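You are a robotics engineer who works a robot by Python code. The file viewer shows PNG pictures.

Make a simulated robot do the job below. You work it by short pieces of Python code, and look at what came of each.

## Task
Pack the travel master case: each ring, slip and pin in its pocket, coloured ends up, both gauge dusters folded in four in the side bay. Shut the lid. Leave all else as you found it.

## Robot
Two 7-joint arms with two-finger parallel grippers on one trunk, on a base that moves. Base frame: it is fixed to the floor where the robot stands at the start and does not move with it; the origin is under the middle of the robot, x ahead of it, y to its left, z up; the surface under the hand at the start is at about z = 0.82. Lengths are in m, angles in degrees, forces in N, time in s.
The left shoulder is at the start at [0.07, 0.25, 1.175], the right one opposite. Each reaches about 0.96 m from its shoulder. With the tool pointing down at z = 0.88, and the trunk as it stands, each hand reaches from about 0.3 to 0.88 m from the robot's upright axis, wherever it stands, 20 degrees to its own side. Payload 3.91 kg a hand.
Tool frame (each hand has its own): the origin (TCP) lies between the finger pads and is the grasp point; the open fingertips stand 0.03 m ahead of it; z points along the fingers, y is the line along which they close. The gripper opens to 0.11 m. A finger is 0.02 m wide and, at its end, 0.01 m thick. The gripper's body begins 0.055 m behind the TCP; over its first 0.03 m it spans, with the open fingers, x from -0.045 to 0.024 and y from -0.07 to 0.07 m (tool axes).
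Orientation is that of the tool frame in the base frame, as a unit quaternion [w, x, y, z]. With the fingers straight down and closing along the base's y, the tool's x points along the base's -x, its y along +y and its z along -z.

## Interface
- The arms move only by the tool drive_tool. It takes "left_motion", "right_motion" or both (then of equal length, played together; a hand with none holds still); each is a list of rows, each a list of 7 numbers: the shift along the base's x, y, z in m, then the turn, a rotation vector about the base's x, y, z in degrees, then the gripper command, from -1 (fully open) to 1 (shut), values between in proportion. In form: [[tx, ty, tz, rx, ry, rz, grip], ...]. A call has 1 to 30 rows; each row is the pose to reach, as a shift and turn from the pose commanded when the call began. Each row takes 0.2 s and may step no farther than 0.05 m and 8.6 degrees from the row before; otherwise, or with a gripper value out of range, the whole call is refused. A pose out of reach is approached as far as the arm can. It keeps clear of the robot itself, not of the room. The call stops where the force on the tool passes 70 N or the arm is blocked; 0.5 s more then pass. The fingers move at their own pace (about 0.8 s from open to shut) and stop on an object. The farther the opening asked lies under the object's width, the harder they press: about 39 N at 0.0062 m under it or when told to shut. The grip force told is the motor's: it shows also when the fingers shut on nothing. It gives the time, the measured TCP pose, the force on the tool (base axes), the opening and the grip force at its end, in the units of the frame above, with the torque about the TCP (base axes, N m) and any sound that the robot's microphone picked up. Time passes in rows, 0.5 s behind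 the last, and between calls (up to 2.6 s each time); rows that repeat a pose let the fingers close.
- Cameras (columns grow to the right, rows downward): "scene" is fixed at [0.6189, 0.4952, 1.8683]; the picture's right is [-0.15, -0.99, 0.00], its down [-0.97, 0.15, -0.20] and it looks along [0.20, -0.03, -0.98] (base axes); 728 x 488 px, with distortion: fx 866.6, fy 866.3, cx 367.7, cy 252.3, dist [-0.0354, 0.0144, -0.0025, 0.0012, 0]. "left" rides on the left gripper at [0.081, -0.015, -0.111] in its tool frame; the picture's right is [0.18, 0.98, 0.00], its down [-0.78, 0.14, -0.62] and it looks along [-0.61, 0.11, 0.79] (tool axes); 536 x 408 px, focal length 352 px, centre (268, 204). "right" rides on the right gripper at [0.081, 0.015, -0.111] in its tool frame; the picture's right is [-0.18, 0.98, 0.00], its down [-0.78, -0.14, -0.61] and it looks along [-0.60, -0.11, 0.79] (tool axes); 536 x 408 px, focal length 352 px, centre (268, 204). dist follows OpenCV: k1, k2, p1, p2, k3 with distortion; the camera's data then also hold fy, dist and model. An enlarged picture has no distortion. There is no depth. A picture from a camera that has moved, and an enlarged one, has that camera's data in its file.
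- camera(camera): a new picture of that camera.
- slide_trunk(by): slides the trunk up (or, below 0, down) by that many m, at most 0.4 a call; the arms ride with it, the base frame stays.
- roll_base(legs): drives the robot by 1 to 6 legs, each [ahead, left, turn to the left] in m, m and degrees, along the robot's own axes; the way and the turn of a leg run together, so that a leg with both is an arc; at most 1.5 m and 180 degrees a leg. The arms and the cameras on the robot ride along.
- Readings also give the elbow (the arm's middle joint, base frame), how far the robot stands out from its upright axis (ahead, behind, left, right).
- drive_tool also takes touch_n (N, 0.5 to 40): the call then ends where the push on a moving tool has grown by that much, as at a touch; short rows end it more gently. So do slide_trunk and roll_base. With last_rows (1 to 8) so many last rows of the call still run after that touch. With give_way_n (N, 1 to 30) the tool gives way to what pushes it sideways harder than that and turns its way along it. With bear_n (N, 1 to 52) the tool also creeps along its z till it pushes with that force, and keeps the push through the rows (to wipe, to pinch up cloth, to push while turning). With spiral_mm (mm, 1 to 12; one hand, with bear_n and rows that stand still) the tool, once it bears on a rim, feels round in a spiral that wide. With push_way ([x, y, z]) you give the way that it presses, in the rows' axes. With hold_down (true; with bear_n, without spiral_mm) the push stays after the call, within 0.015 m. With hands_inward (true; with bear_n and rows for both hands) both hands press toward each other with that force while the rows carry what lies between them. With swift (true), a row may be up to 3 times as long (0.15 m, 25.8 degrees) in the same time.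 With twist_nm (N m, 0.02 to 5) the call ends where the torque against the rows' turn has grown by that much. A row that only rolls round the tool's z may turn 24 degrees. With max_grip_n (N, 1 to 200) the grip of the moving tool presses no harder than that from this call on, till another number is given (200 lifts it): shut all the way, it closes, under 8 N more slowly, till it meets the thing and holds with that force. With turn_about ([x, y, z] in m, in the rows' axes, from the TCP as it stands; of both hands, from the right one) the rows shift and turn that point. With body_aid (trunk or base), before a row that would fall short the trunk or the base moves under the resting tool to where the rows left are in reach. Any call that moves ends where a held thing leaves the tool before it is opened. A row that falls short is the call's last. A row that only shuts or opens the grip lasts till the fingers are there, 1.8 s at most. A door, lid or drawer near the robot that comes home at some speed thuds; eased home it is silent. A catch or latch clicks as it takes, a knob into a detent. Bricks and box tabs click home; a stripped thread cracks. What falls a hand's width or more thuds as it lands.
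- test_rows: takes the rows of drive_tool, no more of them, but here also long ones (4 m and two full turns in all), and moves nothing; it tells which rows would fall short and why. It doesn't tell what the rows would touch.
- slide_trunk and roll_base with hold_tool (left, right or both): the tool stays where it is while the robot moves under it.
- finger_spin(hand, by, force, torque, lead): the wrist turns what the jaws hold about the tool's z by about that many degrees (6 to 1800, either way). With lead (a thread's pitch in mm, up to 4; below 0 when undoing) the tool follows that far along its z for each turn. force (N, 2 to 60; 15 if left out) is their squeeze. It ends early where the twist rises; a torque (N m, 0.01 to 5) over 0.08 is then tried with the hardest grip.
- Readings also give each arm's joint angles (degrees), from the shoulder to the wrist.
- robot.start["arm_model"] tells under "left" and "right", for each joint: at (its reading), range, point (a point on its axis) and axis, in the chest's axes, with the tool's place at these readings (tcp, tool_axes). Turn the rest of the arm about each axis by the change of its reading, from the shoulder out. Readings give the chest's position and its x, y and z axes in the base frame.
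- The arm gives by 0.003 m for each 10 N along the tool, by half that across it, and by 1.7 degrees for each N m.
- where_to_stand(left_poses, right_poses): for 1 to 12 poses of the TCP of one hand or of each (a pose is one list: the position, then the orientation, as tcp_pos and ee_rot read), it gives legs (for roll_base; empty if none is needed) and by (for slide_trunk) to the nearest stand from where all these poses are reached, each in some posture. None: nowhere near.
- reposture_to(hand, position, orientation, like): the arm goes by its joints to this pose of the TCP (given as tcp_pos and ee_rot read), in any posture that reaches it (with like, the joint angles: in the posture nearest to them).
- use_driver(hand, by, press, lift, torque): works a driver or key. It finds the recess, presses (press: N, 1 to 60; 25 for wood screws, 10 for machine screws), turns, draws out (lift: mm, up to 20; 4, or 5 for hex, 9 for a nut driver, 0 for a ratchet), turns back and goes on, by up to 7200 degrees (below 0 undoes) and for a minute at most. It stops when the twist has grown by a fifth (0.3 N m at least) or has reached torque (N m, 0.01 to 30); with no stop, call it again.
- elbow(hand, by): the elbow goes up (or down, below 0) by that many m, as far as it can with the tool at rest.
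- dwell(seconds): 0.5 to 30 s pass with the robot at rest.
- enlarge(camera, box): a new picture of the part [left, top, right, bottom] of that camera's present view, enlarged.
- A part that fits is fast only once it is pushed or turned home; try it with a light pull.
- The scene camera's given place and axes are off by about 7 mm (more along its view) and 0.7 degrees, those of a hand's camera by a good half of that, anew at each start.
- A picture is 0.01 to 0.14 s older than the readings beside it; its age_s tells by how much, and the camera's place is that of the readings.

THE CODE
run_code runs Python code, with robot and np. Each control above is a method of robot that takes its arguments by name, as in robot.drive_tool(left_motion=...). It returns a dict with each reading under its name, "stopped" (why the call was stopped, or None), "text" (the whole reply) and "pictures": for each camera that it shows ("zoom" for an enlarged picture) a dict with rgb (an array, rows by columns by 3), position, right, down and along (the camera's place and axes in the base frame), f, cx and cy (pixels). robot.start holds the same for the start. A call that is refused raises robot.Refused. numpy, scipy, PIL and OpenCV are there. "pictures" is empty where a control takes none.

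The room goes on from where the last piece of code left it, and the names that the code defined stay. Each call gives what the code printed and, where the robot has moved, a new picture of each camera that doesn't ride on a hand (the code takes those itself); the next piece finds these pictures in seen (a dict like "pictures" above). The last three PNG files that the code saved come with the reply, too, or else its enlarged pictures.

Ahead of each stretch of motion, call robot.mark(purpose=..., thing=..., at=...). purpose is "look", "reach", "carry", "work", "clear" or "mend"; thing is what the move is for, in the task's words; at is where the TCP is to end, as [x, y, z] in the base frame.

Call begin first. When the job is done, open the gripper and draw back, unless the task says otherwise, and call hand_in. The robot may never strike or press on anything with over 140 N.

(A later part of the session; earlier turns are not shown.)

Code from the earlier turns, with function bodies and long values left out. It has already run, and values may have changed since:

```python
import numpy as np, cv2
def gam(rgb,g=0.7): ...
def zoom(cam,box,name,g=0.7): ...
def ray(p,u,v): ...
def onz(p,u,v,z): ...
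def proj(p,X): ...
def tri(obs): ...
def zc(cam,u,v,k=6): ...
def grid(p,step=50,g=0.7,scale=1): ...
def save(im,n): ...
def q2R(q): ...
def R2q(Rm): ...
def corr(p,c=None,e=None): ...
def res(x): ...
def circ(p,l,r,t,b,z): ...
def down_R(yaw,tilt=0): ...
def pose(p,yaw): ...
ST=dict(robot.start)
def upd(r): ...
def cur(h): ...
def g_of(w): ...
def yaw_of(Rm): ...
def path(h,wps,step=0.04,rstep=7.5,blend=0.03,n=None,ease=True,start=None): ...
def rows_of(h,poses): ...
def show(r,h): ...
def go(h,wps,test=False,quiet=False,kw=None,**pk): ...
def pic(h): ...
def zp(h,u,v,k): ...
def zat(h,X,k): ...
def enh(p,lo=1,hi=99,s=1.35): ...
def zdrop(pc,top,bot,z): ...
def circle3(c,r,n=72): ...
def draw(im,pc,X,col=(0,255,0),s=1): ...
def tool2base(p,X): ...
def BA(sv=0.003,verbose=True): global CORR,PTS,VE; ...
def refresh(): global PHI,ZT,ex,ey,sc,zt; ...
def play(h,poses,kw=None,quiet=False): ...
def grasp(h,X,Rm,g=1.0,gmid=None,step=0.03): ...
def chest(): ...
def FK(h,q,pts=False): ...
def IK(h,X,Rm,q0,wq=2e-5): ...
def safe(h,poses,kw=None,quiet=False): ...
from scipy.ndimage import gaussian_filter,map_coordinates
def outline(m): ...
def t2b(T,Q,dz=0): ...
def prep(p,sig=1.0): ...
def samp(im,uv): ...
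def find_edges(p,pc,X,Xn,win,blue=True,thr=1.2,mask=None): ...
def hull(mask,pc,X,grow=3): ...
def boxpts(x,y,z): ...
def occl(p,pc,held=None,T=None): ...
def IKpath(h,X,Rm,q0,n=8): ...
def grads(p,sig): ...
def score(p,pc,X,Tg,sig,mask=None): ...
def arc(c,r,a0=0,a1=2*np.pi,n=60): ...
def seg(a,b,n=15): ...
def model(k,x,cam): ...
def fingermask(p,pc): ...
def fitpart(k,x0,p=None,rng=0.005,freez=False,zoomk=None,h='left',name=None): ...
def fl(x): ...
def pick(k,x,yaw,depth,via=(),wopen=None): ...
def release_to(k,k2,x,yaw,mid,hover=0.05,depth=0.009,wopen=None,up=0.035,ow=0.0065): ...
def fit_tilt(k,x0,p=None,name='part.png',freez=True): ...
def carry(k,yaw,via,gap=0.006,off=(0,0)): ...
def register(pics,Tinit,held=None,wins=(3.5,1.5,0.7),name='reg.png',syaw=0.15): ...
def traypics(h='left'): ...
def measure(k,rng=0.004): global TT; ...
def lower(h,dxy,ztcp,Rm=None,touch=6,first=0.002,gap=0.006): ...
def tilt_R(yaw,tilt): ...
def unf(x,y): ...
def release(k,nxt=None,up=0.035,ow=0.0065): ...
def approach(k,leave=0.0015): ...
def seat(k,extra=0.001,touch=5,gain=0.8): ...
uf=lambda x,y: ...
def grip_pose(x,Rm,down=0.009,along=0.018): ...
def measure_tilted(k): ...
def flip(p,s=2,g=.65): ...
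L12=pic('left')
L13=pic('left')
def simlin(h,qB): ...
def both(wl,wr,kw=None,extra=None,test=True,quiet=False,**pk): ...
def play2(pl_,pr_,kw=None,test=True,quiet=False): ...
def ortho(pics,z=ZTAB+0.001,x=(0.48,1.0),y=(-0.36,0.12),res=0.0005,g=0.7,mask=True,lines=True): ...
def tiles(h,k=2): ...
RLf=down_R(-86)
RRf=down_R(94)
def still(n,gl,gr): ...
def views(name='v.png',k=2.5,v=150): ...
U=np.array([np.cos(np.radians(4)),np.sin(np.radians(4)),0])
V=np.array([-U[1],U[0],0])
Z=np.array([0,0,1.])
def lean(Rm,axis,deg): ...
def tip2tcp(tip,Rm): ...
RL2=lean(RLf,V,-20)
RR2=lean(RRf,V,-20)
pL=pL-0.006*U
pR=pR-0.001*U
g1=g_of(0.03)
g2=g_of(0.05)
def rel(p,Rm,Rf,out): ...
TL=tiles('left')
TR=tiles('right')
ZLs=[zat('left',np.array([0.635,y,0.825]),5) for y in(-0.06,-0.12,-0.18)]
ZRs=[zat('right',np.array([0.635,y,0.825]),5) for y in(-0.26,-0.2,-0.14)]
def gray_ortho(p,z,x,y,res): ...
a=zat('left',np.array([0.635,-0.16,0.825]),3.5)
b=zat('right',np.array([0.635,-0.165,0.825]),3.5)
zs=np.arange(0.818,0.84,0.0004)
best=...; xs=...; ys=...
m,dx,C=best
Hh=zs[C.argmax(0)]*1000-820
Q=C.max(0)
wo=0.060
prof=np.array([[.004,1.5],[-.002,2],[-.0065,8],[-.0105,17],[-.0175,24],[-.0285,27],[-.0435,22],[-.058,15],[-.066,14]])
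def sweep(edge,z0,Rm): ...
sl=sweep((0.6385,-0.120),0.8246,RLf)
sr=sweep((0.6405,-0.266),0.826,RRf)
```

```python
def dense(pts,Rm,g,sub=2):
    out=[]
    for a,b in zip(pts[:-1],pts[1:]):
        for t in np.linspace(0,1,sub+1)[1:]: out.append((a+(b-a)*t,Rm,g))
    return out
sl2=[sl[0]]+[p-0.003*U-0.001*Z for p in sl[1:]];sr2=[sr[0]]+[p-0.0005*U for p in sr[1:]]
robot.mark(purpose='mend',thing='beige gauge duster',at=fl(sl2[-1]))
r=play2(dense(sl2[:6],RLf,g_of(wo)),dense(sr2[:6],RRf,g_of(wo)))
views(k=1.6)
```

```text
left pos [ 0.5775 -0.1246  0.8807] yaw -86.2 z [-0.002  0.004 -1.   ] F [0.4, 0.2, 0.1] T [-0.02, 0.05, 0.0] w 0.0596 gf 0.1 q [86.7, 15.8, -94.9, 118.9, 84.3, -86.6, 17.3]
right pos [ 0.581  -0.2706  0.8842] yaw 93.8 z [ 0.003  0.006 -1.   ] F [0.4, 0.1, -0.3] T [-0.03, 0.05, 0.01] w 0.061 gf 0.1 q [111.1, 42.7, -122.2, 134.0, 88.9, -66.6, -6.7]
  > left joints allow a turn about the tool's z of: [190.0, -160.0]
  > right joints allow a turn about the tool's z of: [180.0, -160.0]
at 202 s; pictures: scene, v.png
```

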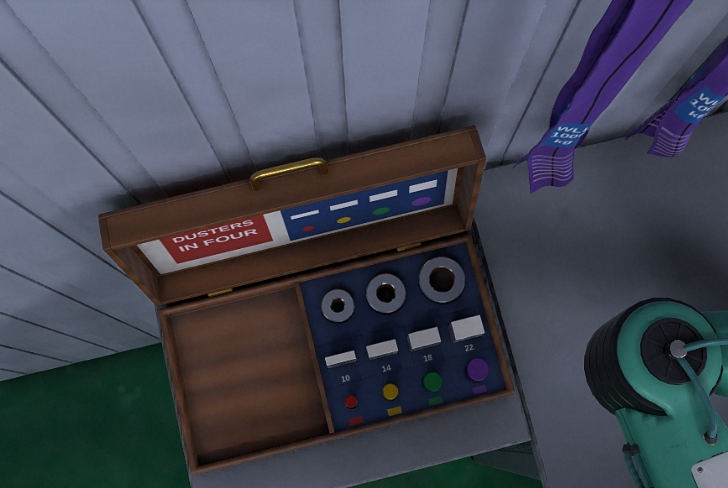

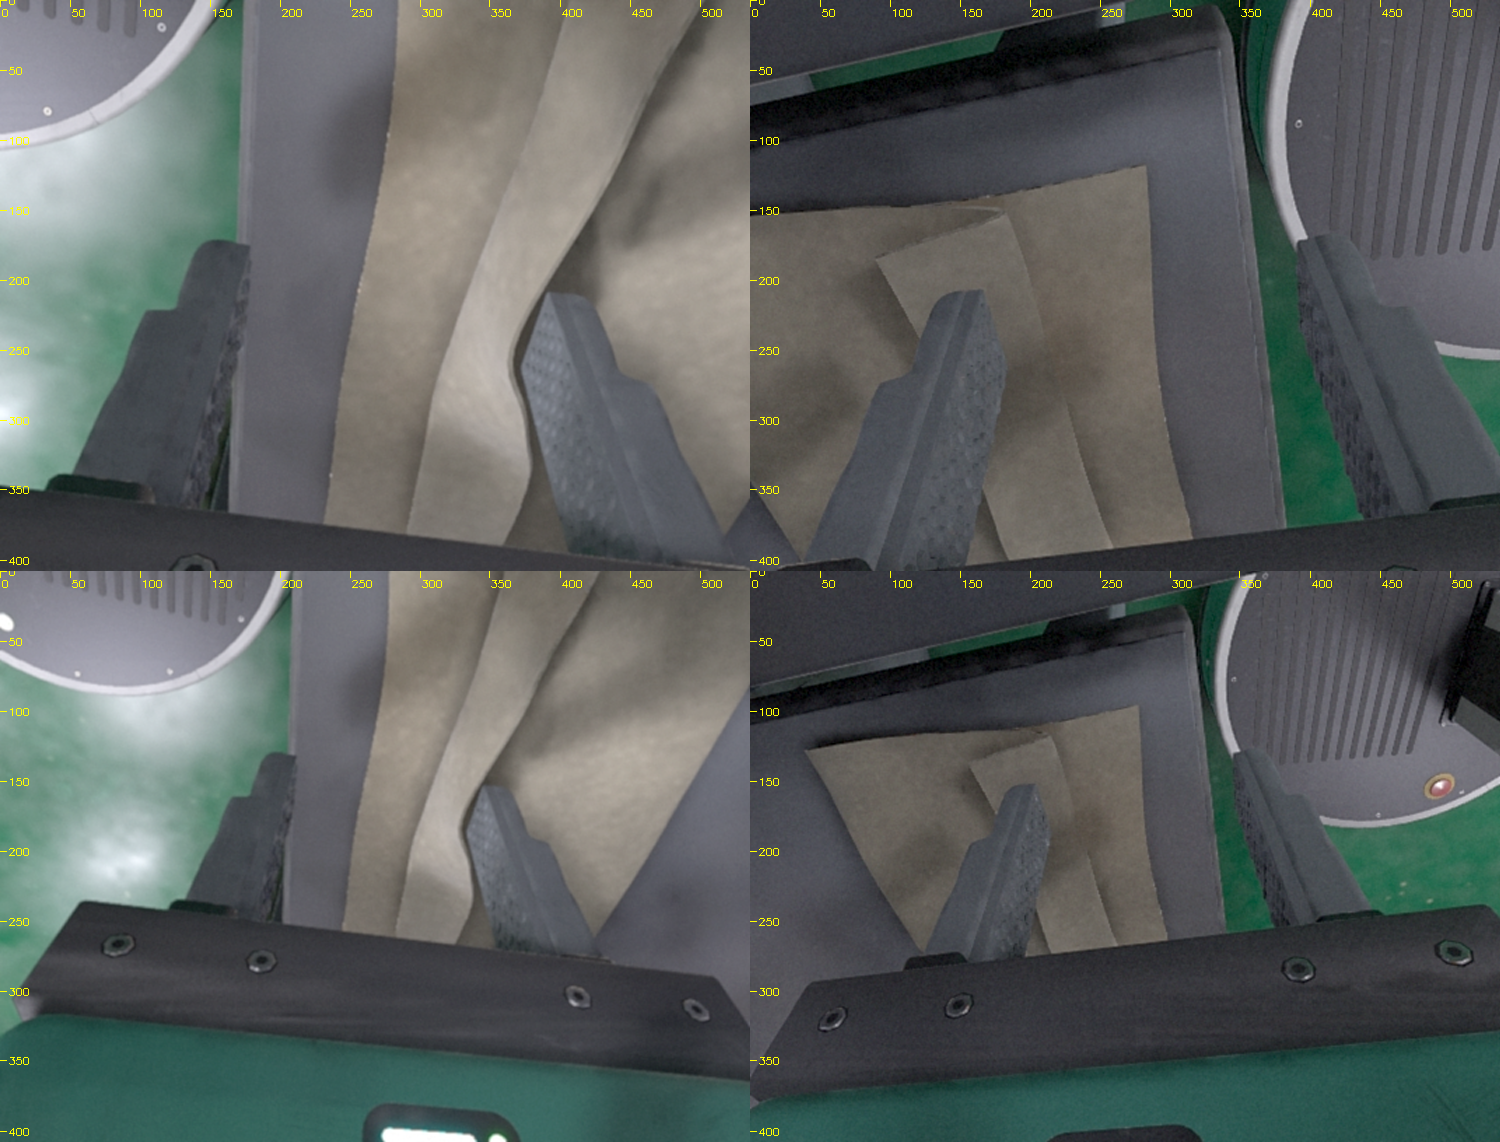

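```python
pL,_=cur('left');pR,_=cur('right')
pts=[pL,pL-0.007*U-0.004*Z,pL-0.016*U-0.009*Z,pL-0.026*U-0.014*Z,pL-0.034*U-0.017*Z]
pl_=dense(pts,RLf,g_of(wo));pr_=path('right',[(pR+[0.03,-0.01,0.06],RRf,g_of(wo))],n=len(pl_))
robot.mark(purpose='mend',thing='beige gauge duster',at=fl(pts[-1]))
r=play2(pl_,pr_)
views(k=1.6)
```

```text
left pos [ 0.5432 -0.1267  0.8634] yaw -86.2 z [ 0.003 -0.006 -1.   ] F [0.5, 0.2, 0.2] T [-0.02, 0.06, 0.0] w 0.0596 gf 0.1 q [84.8, 14.4, -96.6, 123.1, 80.9, -85.9, 23.1]
right pos [ 0.6114 -0.2803  0.9437] yaw 93.8 z [ 0. -0. -1.] F [-0.2, 0.1, -0.3] T [-0.02, -0.02, 0.0] w 0.061 gf 0.0 q [117.3, 45.0, -118.4, 129.8, 99.6, -71.8, -15.4]
  > left joints allow a turn about the tool's z of: [190.0, -150.0]
  > right joints allow a turn about the tool's z of: [190.0, -150.0]
at 204 s; pictures: scene, v.png
```

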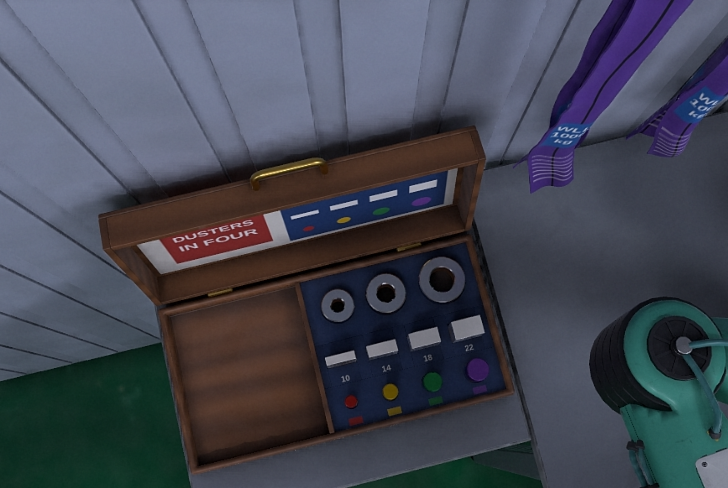

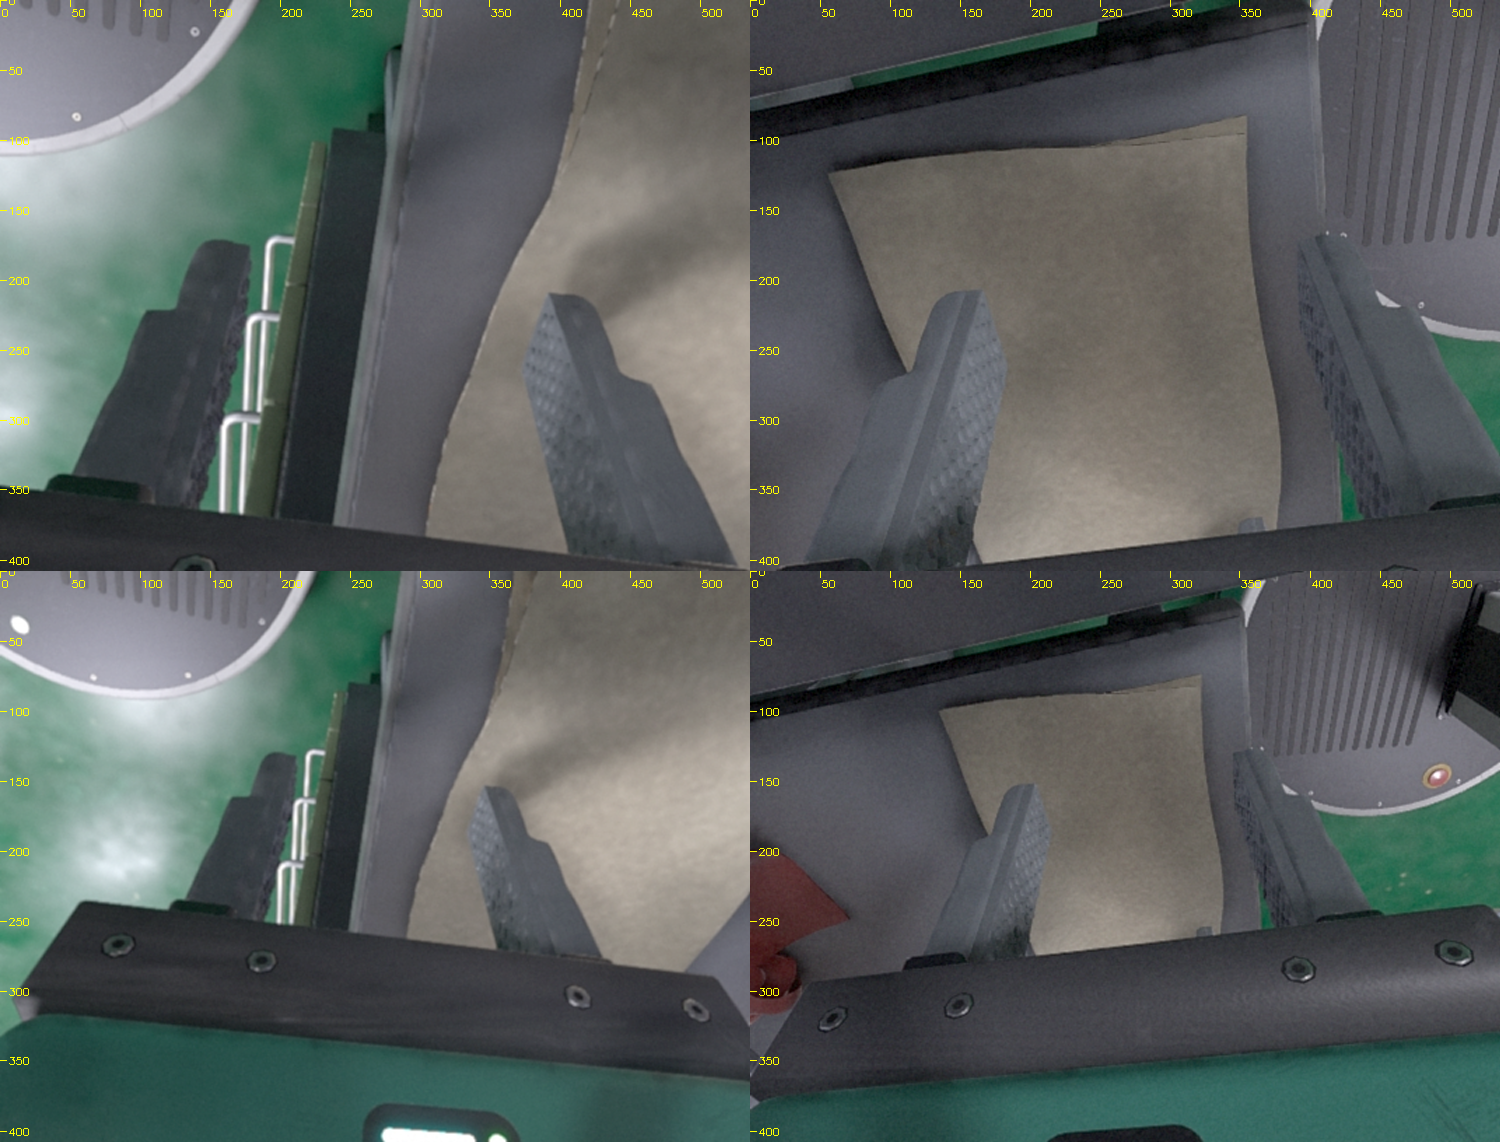

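```python
pL,_=cur('left')
tg=np.array([0.66,-0.07,0.99])
robot.mark(purpose='reach',thing='beige gauge duster',at=[0.686,-0.16,0.853])
r=safe('left',path('left',[(pL+0.03*Z,RLf,g_of(0.06),0.025),(tg,down_R(-110),g_of(0.09))]))
TL=tiles('left');TR=tiles('right')
save(np.hstack([ortho(TL,z=0.823,x=(0.52,0.76),y=(-0.26,0.0),res=0.00035),ortho(TR,z=0.824,x=(0.52,0.76),y=(-0.33,-0.1),res=0.00035)]),'o.png')
pl=corr(L12);p2=corr(L13)
print('chair back',tri([(pl,*uf(10,770)),(p2,*uf(680,735))]),[onz(p2,*uf(680,735),z) for z in(0.8,0.9,1.0)],[onz(pl,*uf(40,775),z) for z in(0.8,0.9,1.0)])
```

```text
left pos [ 0.6607 -0.0699  0.9904] yaw -110.0 z [-0.004  0.002 -1.   ] F [0.0, 0.1, 0.3] T [-0.01, 0.0, -0.01] w 0.0906 gf 0.1 q [95.8, 24.6, -86.1, 111.7, 97.3, -94.0, -22.4]
  > left joints allow a turn about the tool's z of: [150.0, -230.0]
chair back (array([0.1828, 0.8378, 1.0473]), [np.float64(0.06823600912312382), np.float64(0.0682360091231239)]) [array([-0.4026,  0.8612,  0.8   ]), array([-0.2218,  0.858 ,  0.9   ]), array([-0.041 ,  0.8547,  1.    ])] [array([-0.0371,  0.9976,  0.8   ]), array([0.1027, 0.9082, 0.9   ]), array([0.2426, 0.8188, 1.    ])]
at 207 s; pictures: scene, o.png
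```

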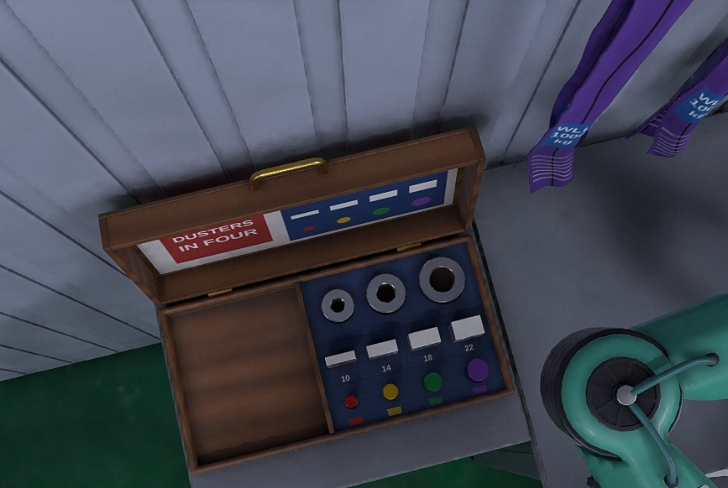

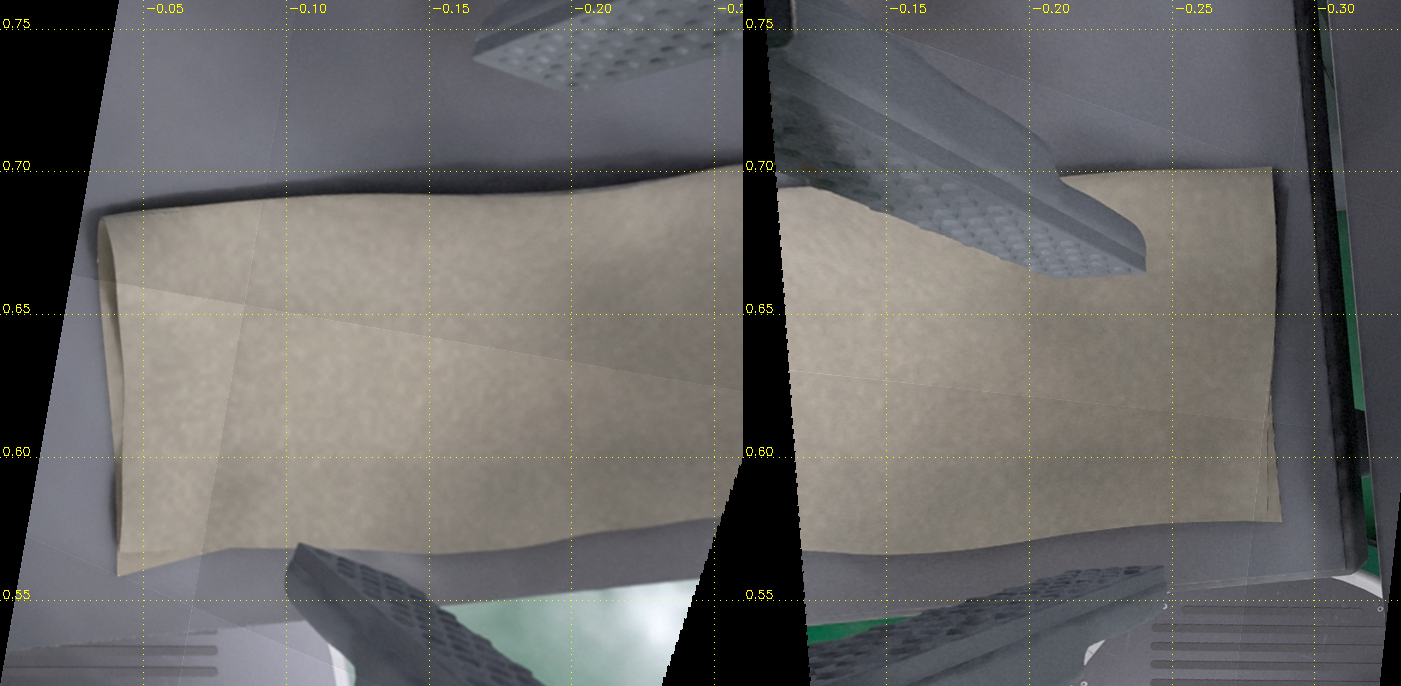

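```python
print({k:v for k,v in ST.items() if k not in('text','pictures')})
print(U,V,Z)
pl=tiles('left');pr=tiles('right')
save(np.hstack([ortho(pl,z=0.822),ortho(pr,z=0.822)]),'o.png')
views()
save(grid(pic('scene'),scale=1.6),'s.png')
```

```text
{'stopped': None, 't': 206.5, 'left_tcp_pos': [0.6607, -0.0699, 0.9904], 'left_ee_rot': [-0.002, 0.819, 0.574, -0.001], 'left_force': [0.0, 0.1, 0.3], 'left_torque': [-0.01, 0.0, -0.01], 'left_grip_width': 0.0906, 'left_gripper_force': 0.1, 'left_joint angles': [95.8, 24.6, -86.1, 111.7, 97.3, -94.0, -22.4], 'left_elbow': [0.6211, 0.298, 1.155], 'right_tcp_pos': [0.6113, -0.2797, 0.9439], 'right_ee_rot': [0.0, 0.731, -0.683, 0.0], 'right_force': [0.3, 0.1, -0.1], 'right_torque': [-0.02, 0.05, 0.0], 'right_grip_width': 0.061, 'right_gripper_force': 0.0, 'right_joint angles': [118.3, 44.9, -118.5, 129.8, 100.6, -71.8, -15.7], 'right_elbow': [0.5151, -0.62, 1.248], 'trunk travel left (down, up)': [-0.556, 0.384], 'robot x, y, heading': [0.1795, -0.1029, 0.1], 'stands out': [0.54, 0.29, 0.46, 0.6], 'chest position': [0.185, -0.1004, 1.1156], 'chest axes': [[1.0, -0.0013, -0.0038], [0.0013, 1.0, 0.0006], [0.0038, -0.0006, 1.0]], 'arm_model': {'left': {'at': [-66.3, 83.2, 97.31, 128.23, 107.43, -115.33, 34.97], 'range': [[-66.0, 170.0], [-23.0, 147.0], [-147.0, 147.0], [2.0, 144.0], [-164.0, 164.0], [-115.0, 115.0], [-172.0, 172.0]], 'point': [[0.0665, 0.1723, 0.0008], [0.0665, 0.2479, 0.001], [0.0535, 0.3671, -0.0046], [0.0401, 0.6475, -0.0072], [0.1358, 0.6026, 0.0497], [0.3206, 0.4711, 0.1587], [0.3212, 0.4715, 0.1037]], 'axis': [[0.0, -1.0, -0.0018], [0.4047, 0.0016, -0.9145], [0.1083, -0.993, 0.0462], [0.5169, 0.0166, -0.8559], [-0.7341, 0.5229, -0.4332], [-0.5749, -0.8181, -0.0131], [-0.0125, -0.0072, 0.9999]], 'slides': [False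, False, False, False, False, False, False], 'tcp': [0.3229, 0.4724, -0.0312], 'tool_axes': [[-0.9999, 0.0024, -0.0125], [0.0023, 1.0, 0.0073], [0.0125, 0.0072, -0.9999]]}, 'right': {'at': [113.23, 13.91, -91.36, 82.53, 111.82, -96.56, 70.14], 'range': [[-66.0, 170.0], [-23.0, 147.0], [-147.0, 147.0], [2.0, 144.0], [-164.0, 164.0], [-115.0, 115.0], [-172.0, 172.0]], 'point': [[0.0665, -0.1765, 0.0002], [0.0665, -0.2521, 0.0001], [0.1734, -0.281, 0.0463], [0.4274, -0.3291, 0.1556], [0.4852, -0.2262, 0.1778], [0.5717, 0.008, 0.2092], [0.572, 0.0085, 0.1542]], 'axis': [[0.0, -1.0, -0.0018], [0.3971, 0.0016, -0.9178], [0.8909, -0.241, 0.3851], [-0.3918, 0.0215, 0.9198], [0.3437, 0.9307, 0.1247], [0.9379, -0.3469, 0.0035], [0.007, 0.0087, -0.9999]], 'slides': [False, False, False, False, False, False, False], 'tcp': [0.573, 0.0097, 0.0192], 'tool_axes': [[-0.9999, 0.0075, -0.0069], [0.0075, 0.9999, 0.0088], [0.007, 0.0087, -0.9999]]}}, "right joints allow a turn about the tool's z of": [190.0, -150.0], "left joints allow a turn about the tool's z of": [150.0, -230.0], 'left hand out of reach, approached as far as the arm can': 'row 2 (row 2: joint 1, 2 at its end (1 is at the shoulder); short by 0.024 m and 0.0 degrees)', 'left_mean force': [-0.03, -0.76, 7.8], 'right_mean force': [1.08, 0.0, 7.63], 'stopped in row 5 (left hand)': "the force on the tool changed by as much as was asked; the commanded pose now lies on the row's line, as far along as the tool got", 'stopped in row 4 (left hand)': "the force on the tool changed by as much as was asked; the commanded pose now lies on the row's line, as far along as the tool got"}
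[0.9976 0.0698 0.    ] [-0.0698  0.9976  0.    ] [0. 0. 1.]
at 207 s; pictures: o.png, v.png, s.png
```

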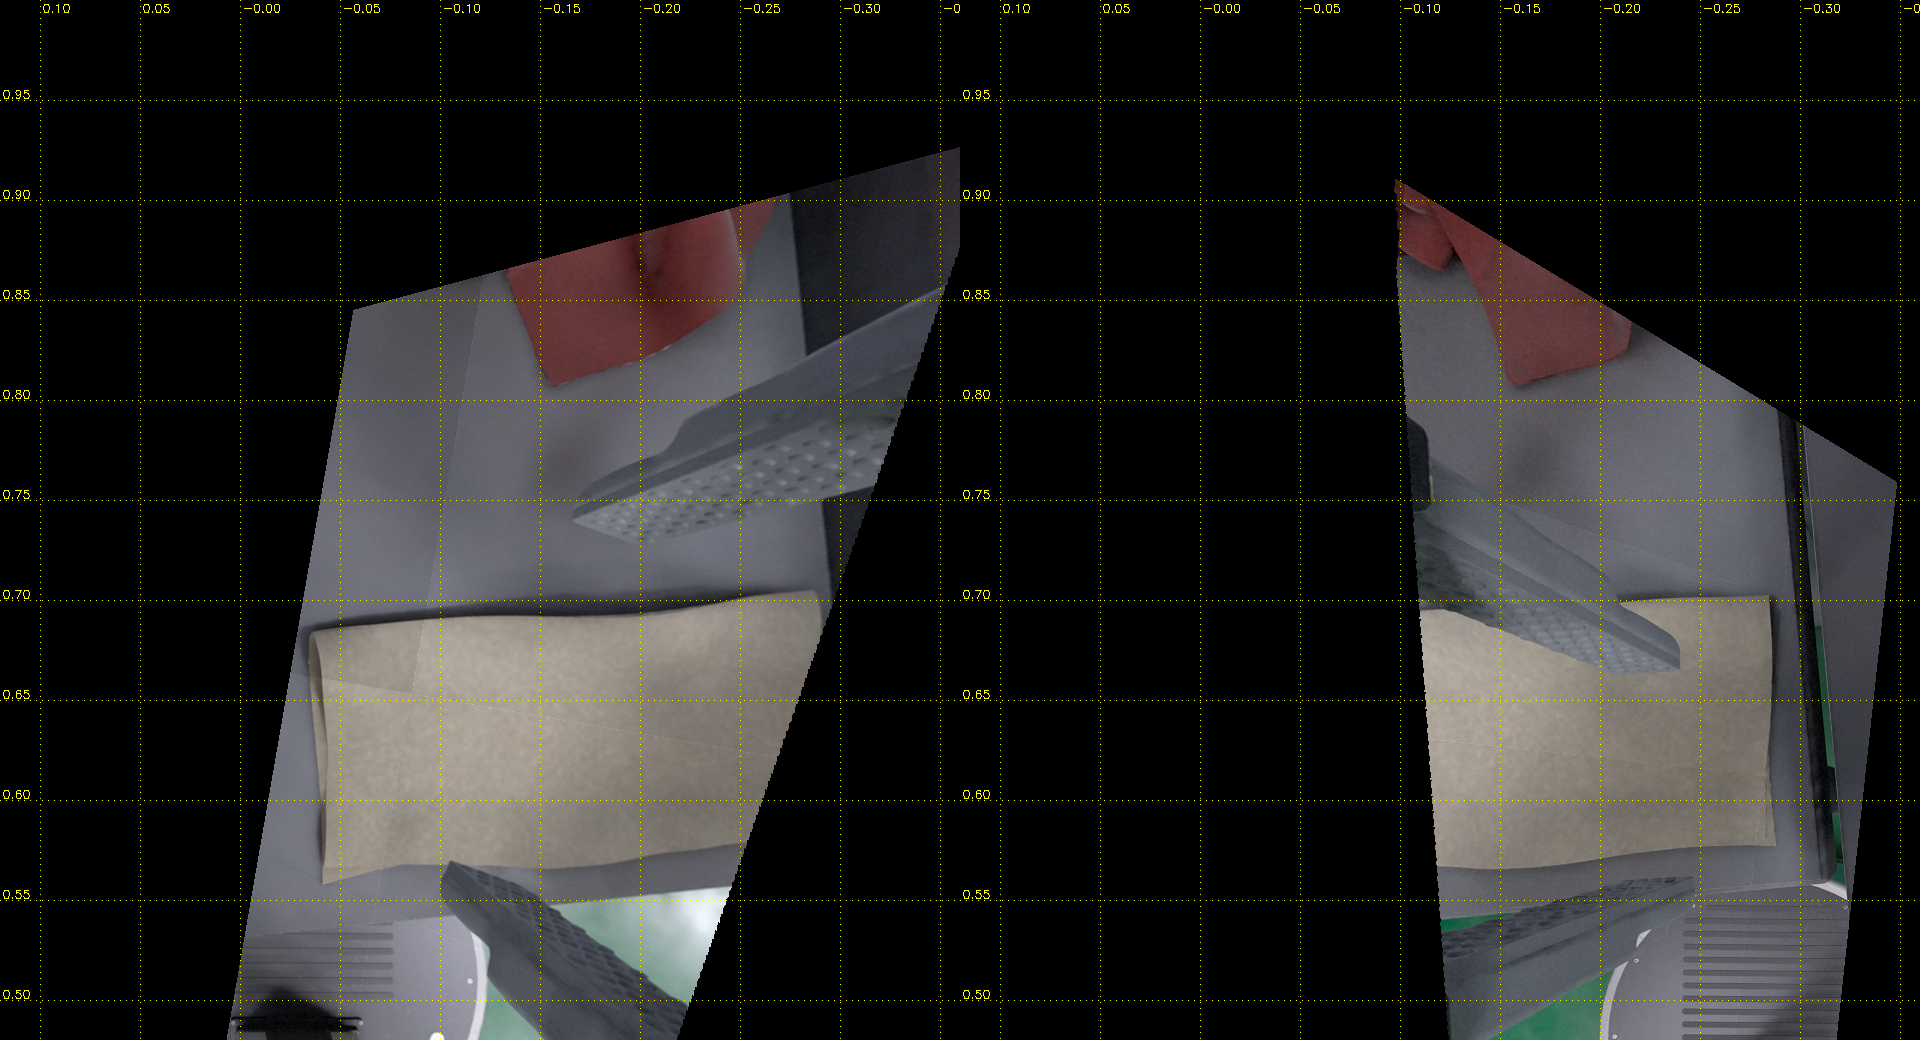

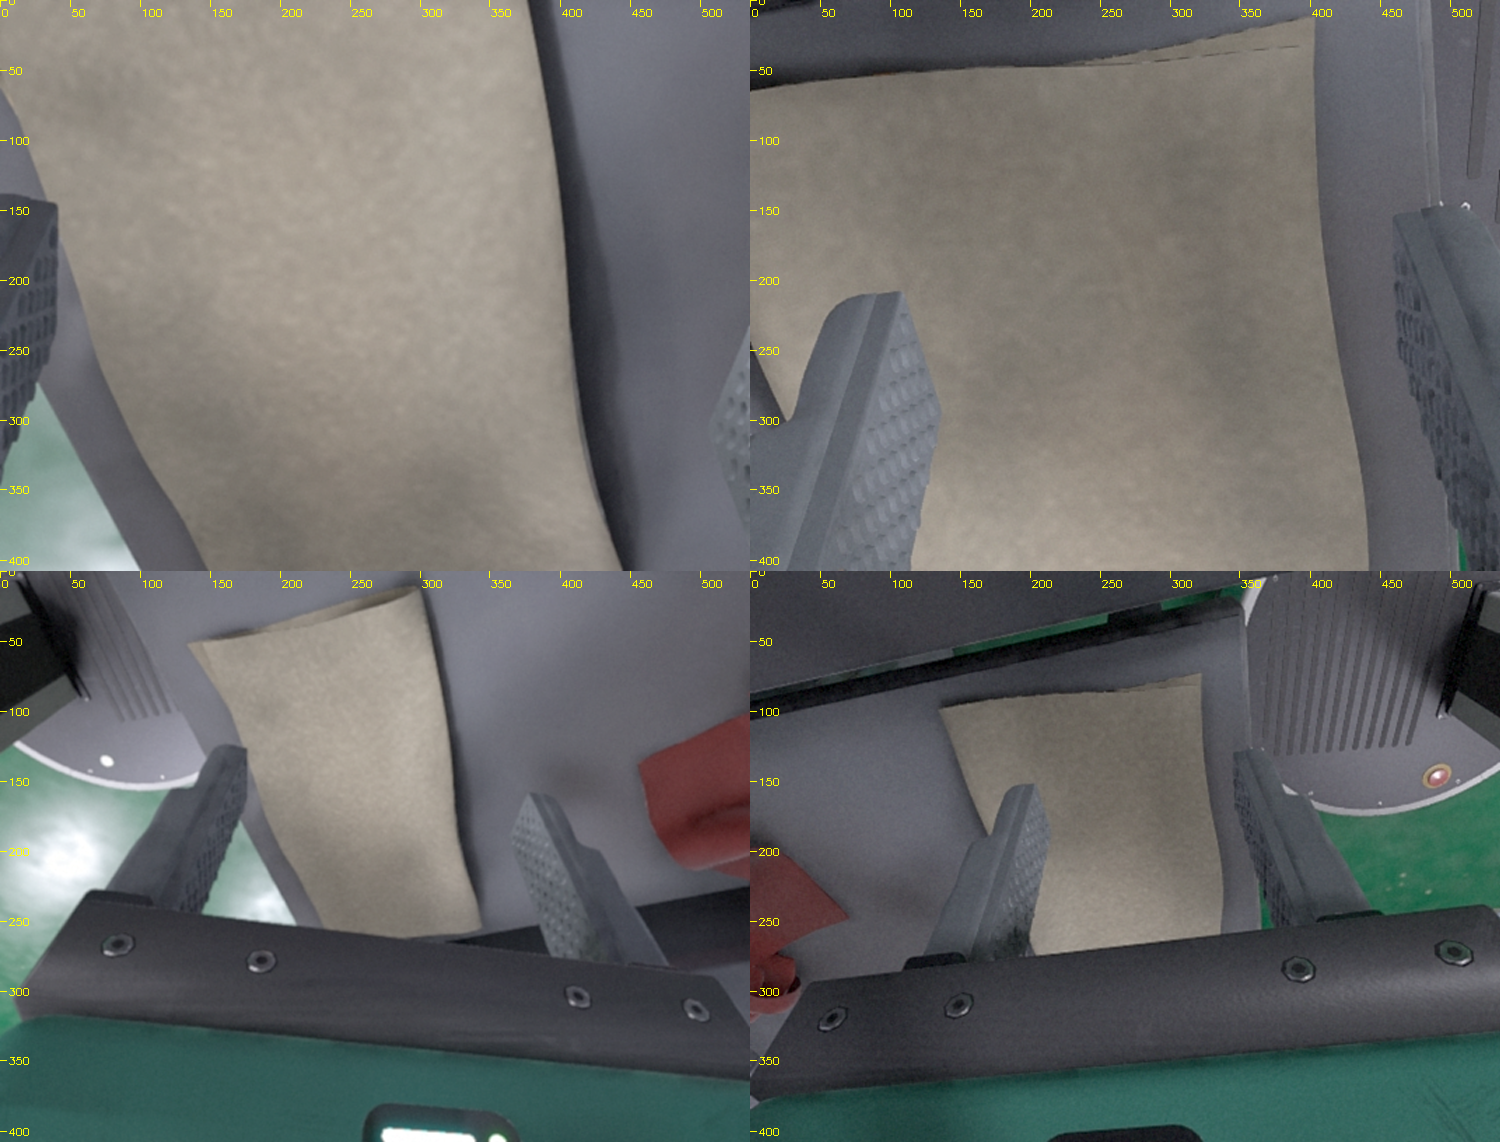

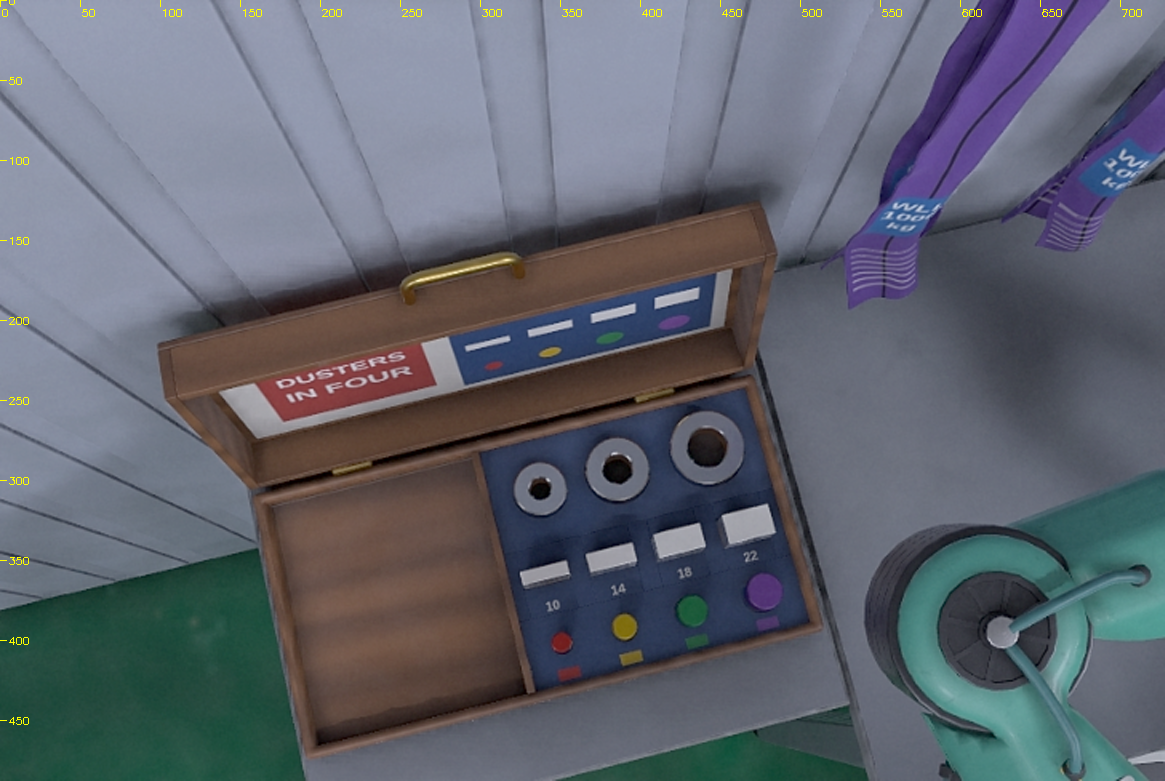

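```python
YC=3.0
Uc=np.array([np.cos(np.radians(YC)),np.sin(np.radians(YC)),0]);Vc=np.array([-Uc[1],Uc[0],0])
RLn=tilt_R(YC-180,15);RRn=tilt_R(YC,15)
tipL=np.array([0.677,-0.1605,0.8245+0.0026]);tipR=np.array([0.5885,-0.1645,0.8255+0.0026])
PL=tip2tcp(tipL,RLn);PR=tip2tcp(tipR,RRn);print(PL,PR)
gw=g_of(0.056)
wl=[(PL+[0.02,0.03,0.09],tilt_R(YC-175,12),gw),(PL+[0,0,0.035],RLn,gw)]
wr=[(PR+[-0.015,-0.04,0.075],tilt_R(YC+8,12),gw),(PR+[0,0,0.035],RRn,gw)]
a=path('left',wl);b=path('right',wr);n=max(len(a),len(b));a=path('left',wl,n=n);b=path('right',wr,n=n)
a2=a+[(PL,RLn,gw)];b2=b+[(PR,RRn,gw)]
print(n,robot.test_rows(left_motion=rows_of('left',a2),right_motion=rows_of('right',b2))['text'])
for h,P,Rm in(('left',PL,RLn),('right',PR,RRn)):
    q,e=IK(h,P,Rm,np.array(ST[h+'_joint angles']));print(h,q.round(0),e,FK(h,q,True)[2][[3,5,6]].round(3))
```

```text
[ 0.6848 -0.1601  0.8561] [ 0.5807 -0.1649  0.8571]
15 every row is in reach
left [ 81.  11. -90.  89.  96. -90. -98.] 1.2480472299930826e-05 [[ 0.644  0.201  1.053]
 [ 0.734 -0.158  1.04 ]
 [ 0.72  -0.158  0.986]]
right [  93.   27. -107.  133.   66.  -81.  106.] 2.4251531323753473e-05 [[ 0.616 -0.518  1.126]
 [ 0.532 -0.167  1.041]
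 [ 0.546 -0.167  0.987]]
at 207 s; pictures: scene
```

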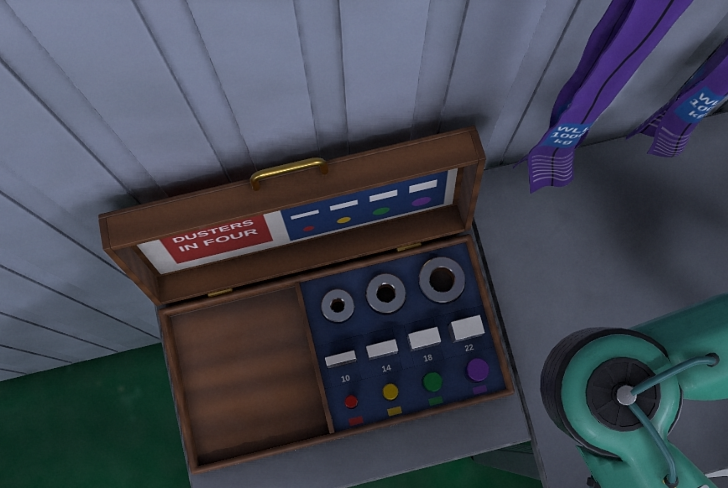

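```python
robot.mark(purpose='reach',thing='beige gauge duster (centre line, second fold)',at=fl(PR))
r=play2(a,b)
views()
pl=tiles('left');pr=tiles('right')
save(np.hstack([ortho(pl,z=0.824,x=(0.5,0.8),y=(-0.34,0.02),res=0.0004),ortho(pr,z=0.824,x=(0.5,0.8),y=(-0.34,0.02),res=0.0004)]),'o.png')
```

```text
left pos [ 0.6837 -0.1602  0.8908] yaw -176.8 z [-0.257 -0.015 -0.966] F [0.6, 0.5, 0.0] T [-0.06, 0.08, 0.01] w 0.0557 gf 0.0 q [83.2, 10.7, -87.3, 91.0, 98.1, -93.2, -96.0]
right pos [ 0.5811 -0.1648  0.8916] yaw 3.2 z [ 0.256  0.015 -0.967] F [-0.1, -0.1, 0.0] T [0.0, 0.0, 0.0] w 0.055 gf 0.1 q [112.6, 22.4, -118.5, 134.7, 76.2, -66.1, 110.3]
  > left joints allow a turn about the tool's z of: [70.0, -300.0]
  > right joints allow a turn about the tool's z of: [70.0, -290.0]
at 210 s; pictures: scene, v.png, o.png
```

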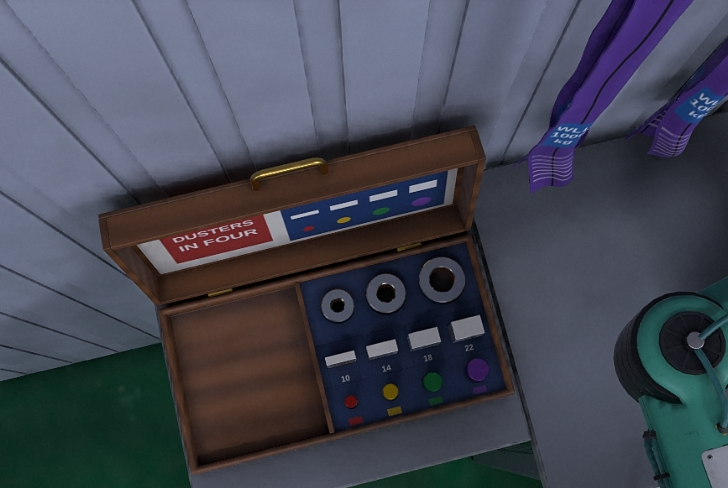

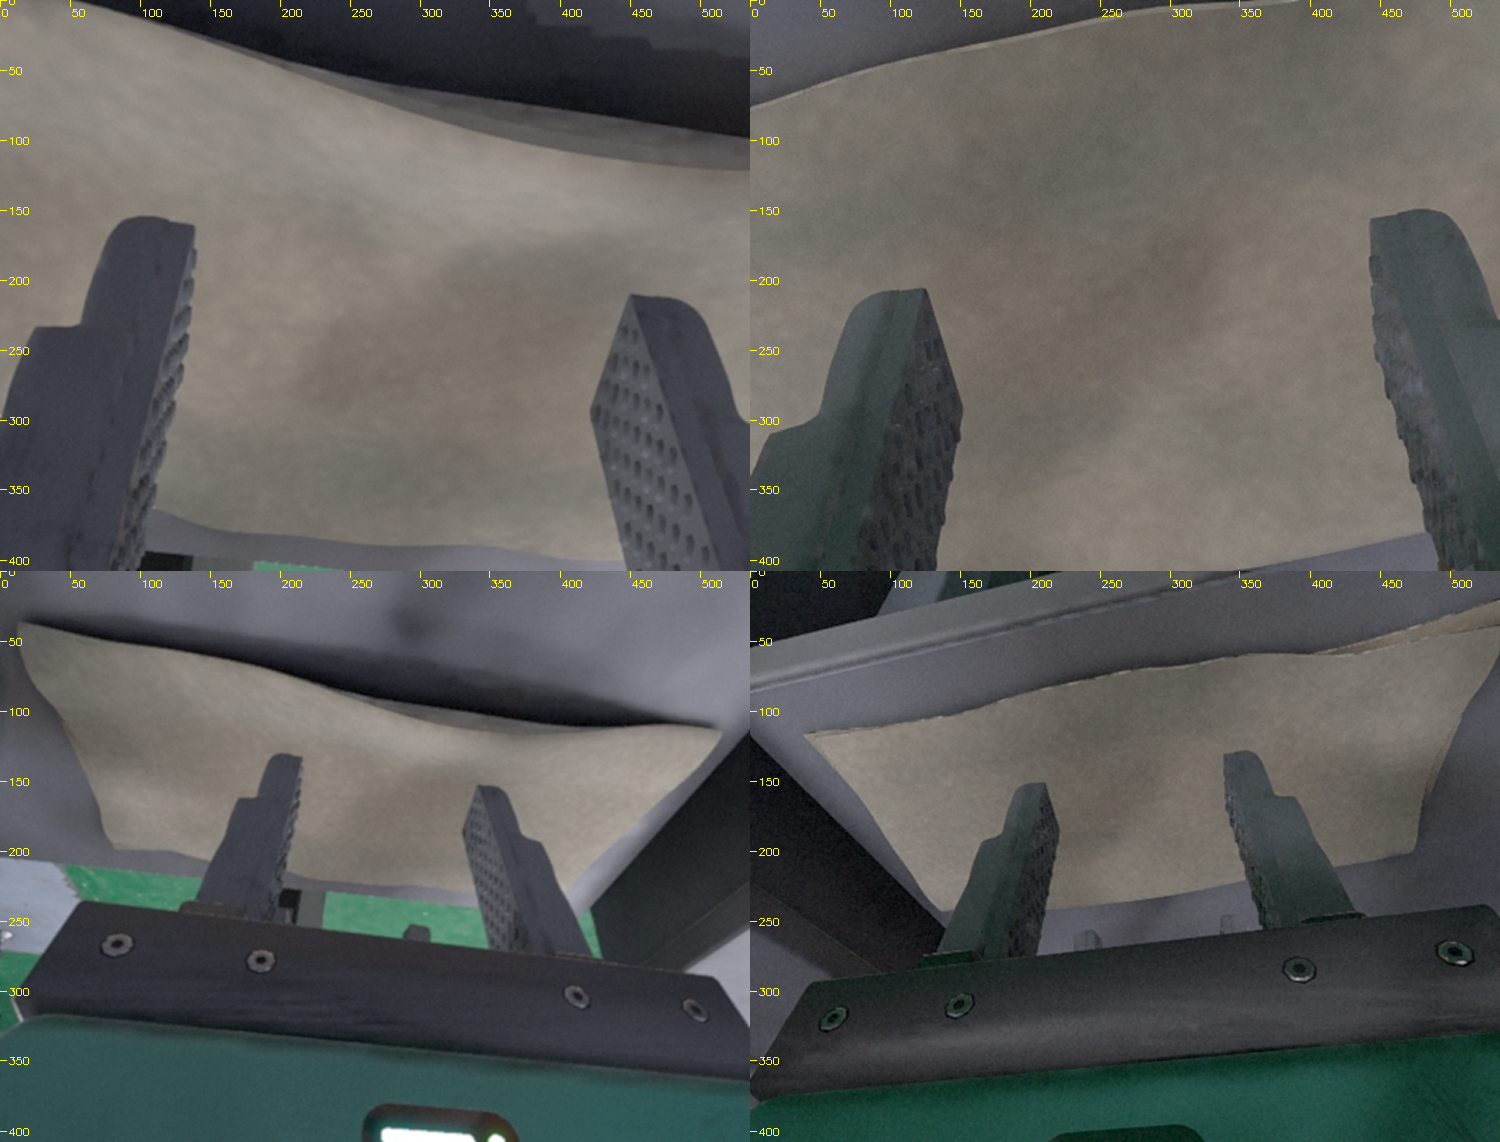

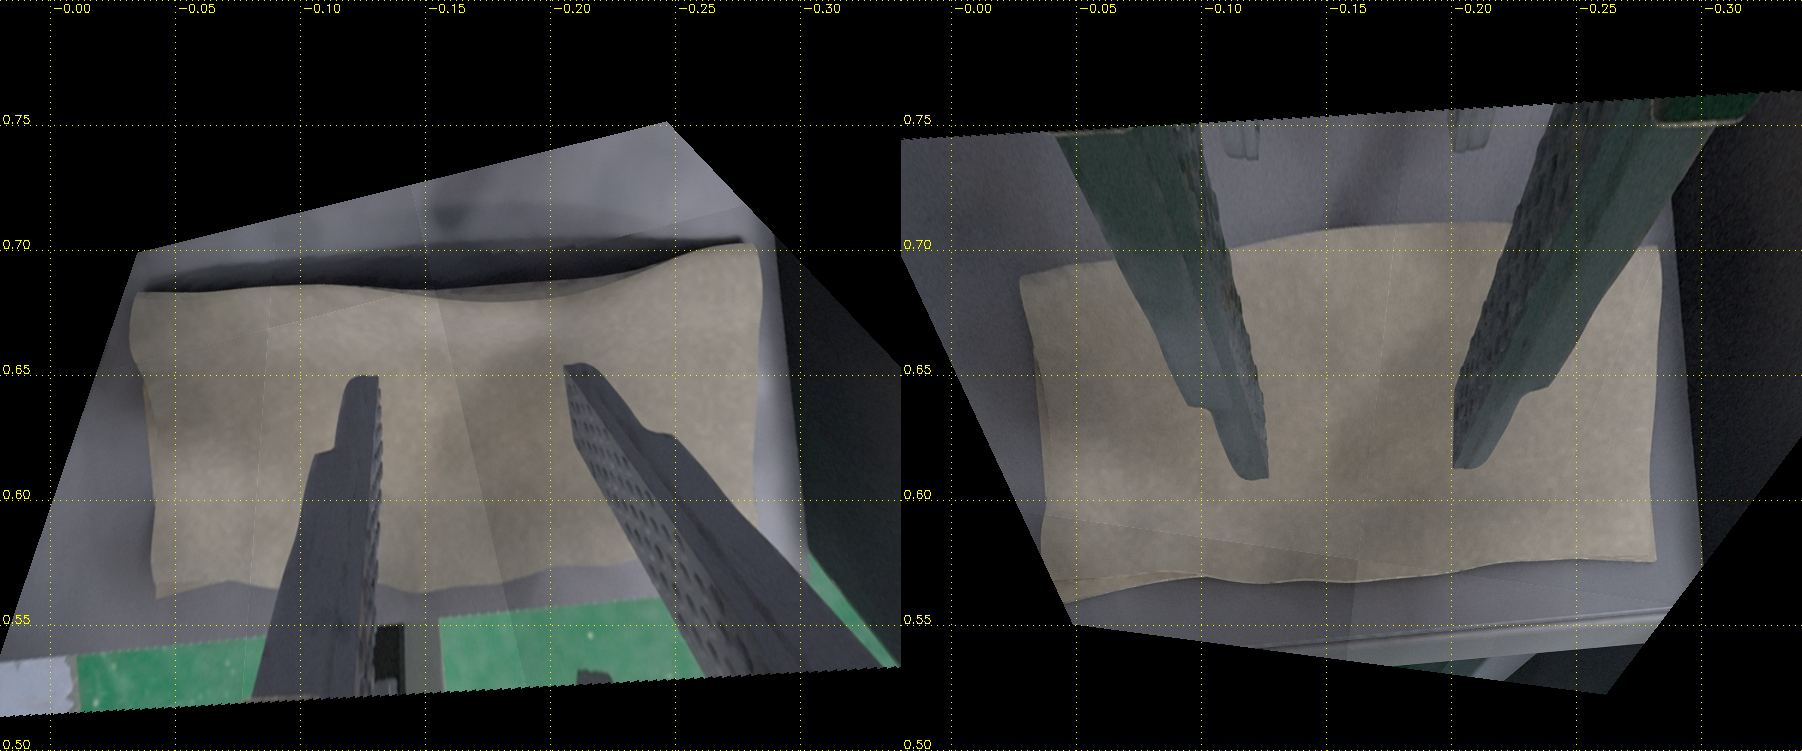

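```python
PL=np.array([0.6848,-0.1592,0.858]);PR=np.array([0.5807,-0.1605,0.859])
robot.mark(purpose='reach',thing='beige gauge duster (centre line, second fold)',at=fl(PR))
r=both([(PL,RLn,gw)],[(PR,RRn,gw)],step=0.02)
robot.mark(purpose='work',thing='beige gauge duster (pinch the centre line)',at=fl(PR-[0,0,0.003]))
a,b=still(3,gw,gw);a2,b2=still(2,1,1)
r=play2(a+a2,b+b2,kw=dict(bear_n=8),test=False)
views()
```

```text
left pos [ 0.6848 -0.1589  0.8579] yaw -177.2 z [-0.258 -0.012 -0.966] F [0.3, 0.6, 0.3] T [-0.08, 0.02, 0.02] w 0.0557 gf 0.1 q [80.6, 10.6, -88.9, 90.0, 95.4, -91.4, -97.6]
right pos [ 0.5809 -0.1605  0.8592] yaw 2.8 z [ 0.258  0.012 -0.966] F [0.3, 0.4, 0.3] T [-0.06, 0.05, -0.01] w 0.055 gf 0.2 q [108.9, 20.0, -121.4, 133.4, 70.6, -65.4, 113.8]
  > left joints allow a turn about the tool's z of: [70.0, -270.0]
  > right joints allow a turn about the tool's z of: [80.0, -300.0]
left pos [ 0.6834 -0.1593  0.8538] yaw -177.1 z [-0.259 -0.018 -0.966] F [-1.0, -0.7, 8.6] T [-0.04, 0.05, 0.01] w 0.002 gf 39.1 q [80.0, 10.7, -88.9, 90.1, 95.0, -91.0, -97.7]
right pos [ 0.5822 -0.1597  0.8554] yaw 2.9 z [ 0.261  0.011 -0.965] F [1.1, -0.3, 7.1] T [-0.02, -0.04, 0.02] w 0.0034 gf 35.3 q [108.3, 19.8, -121.6, 133.0, 69.8, -65.6, 113.9]
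  > left joints allow a turn about the tool's z of: [70.0, -270.0]
  > right joints allow a turn about the tool's z of: [80.0, -300.0]
at 214 s; pictures: scene, v.png
```

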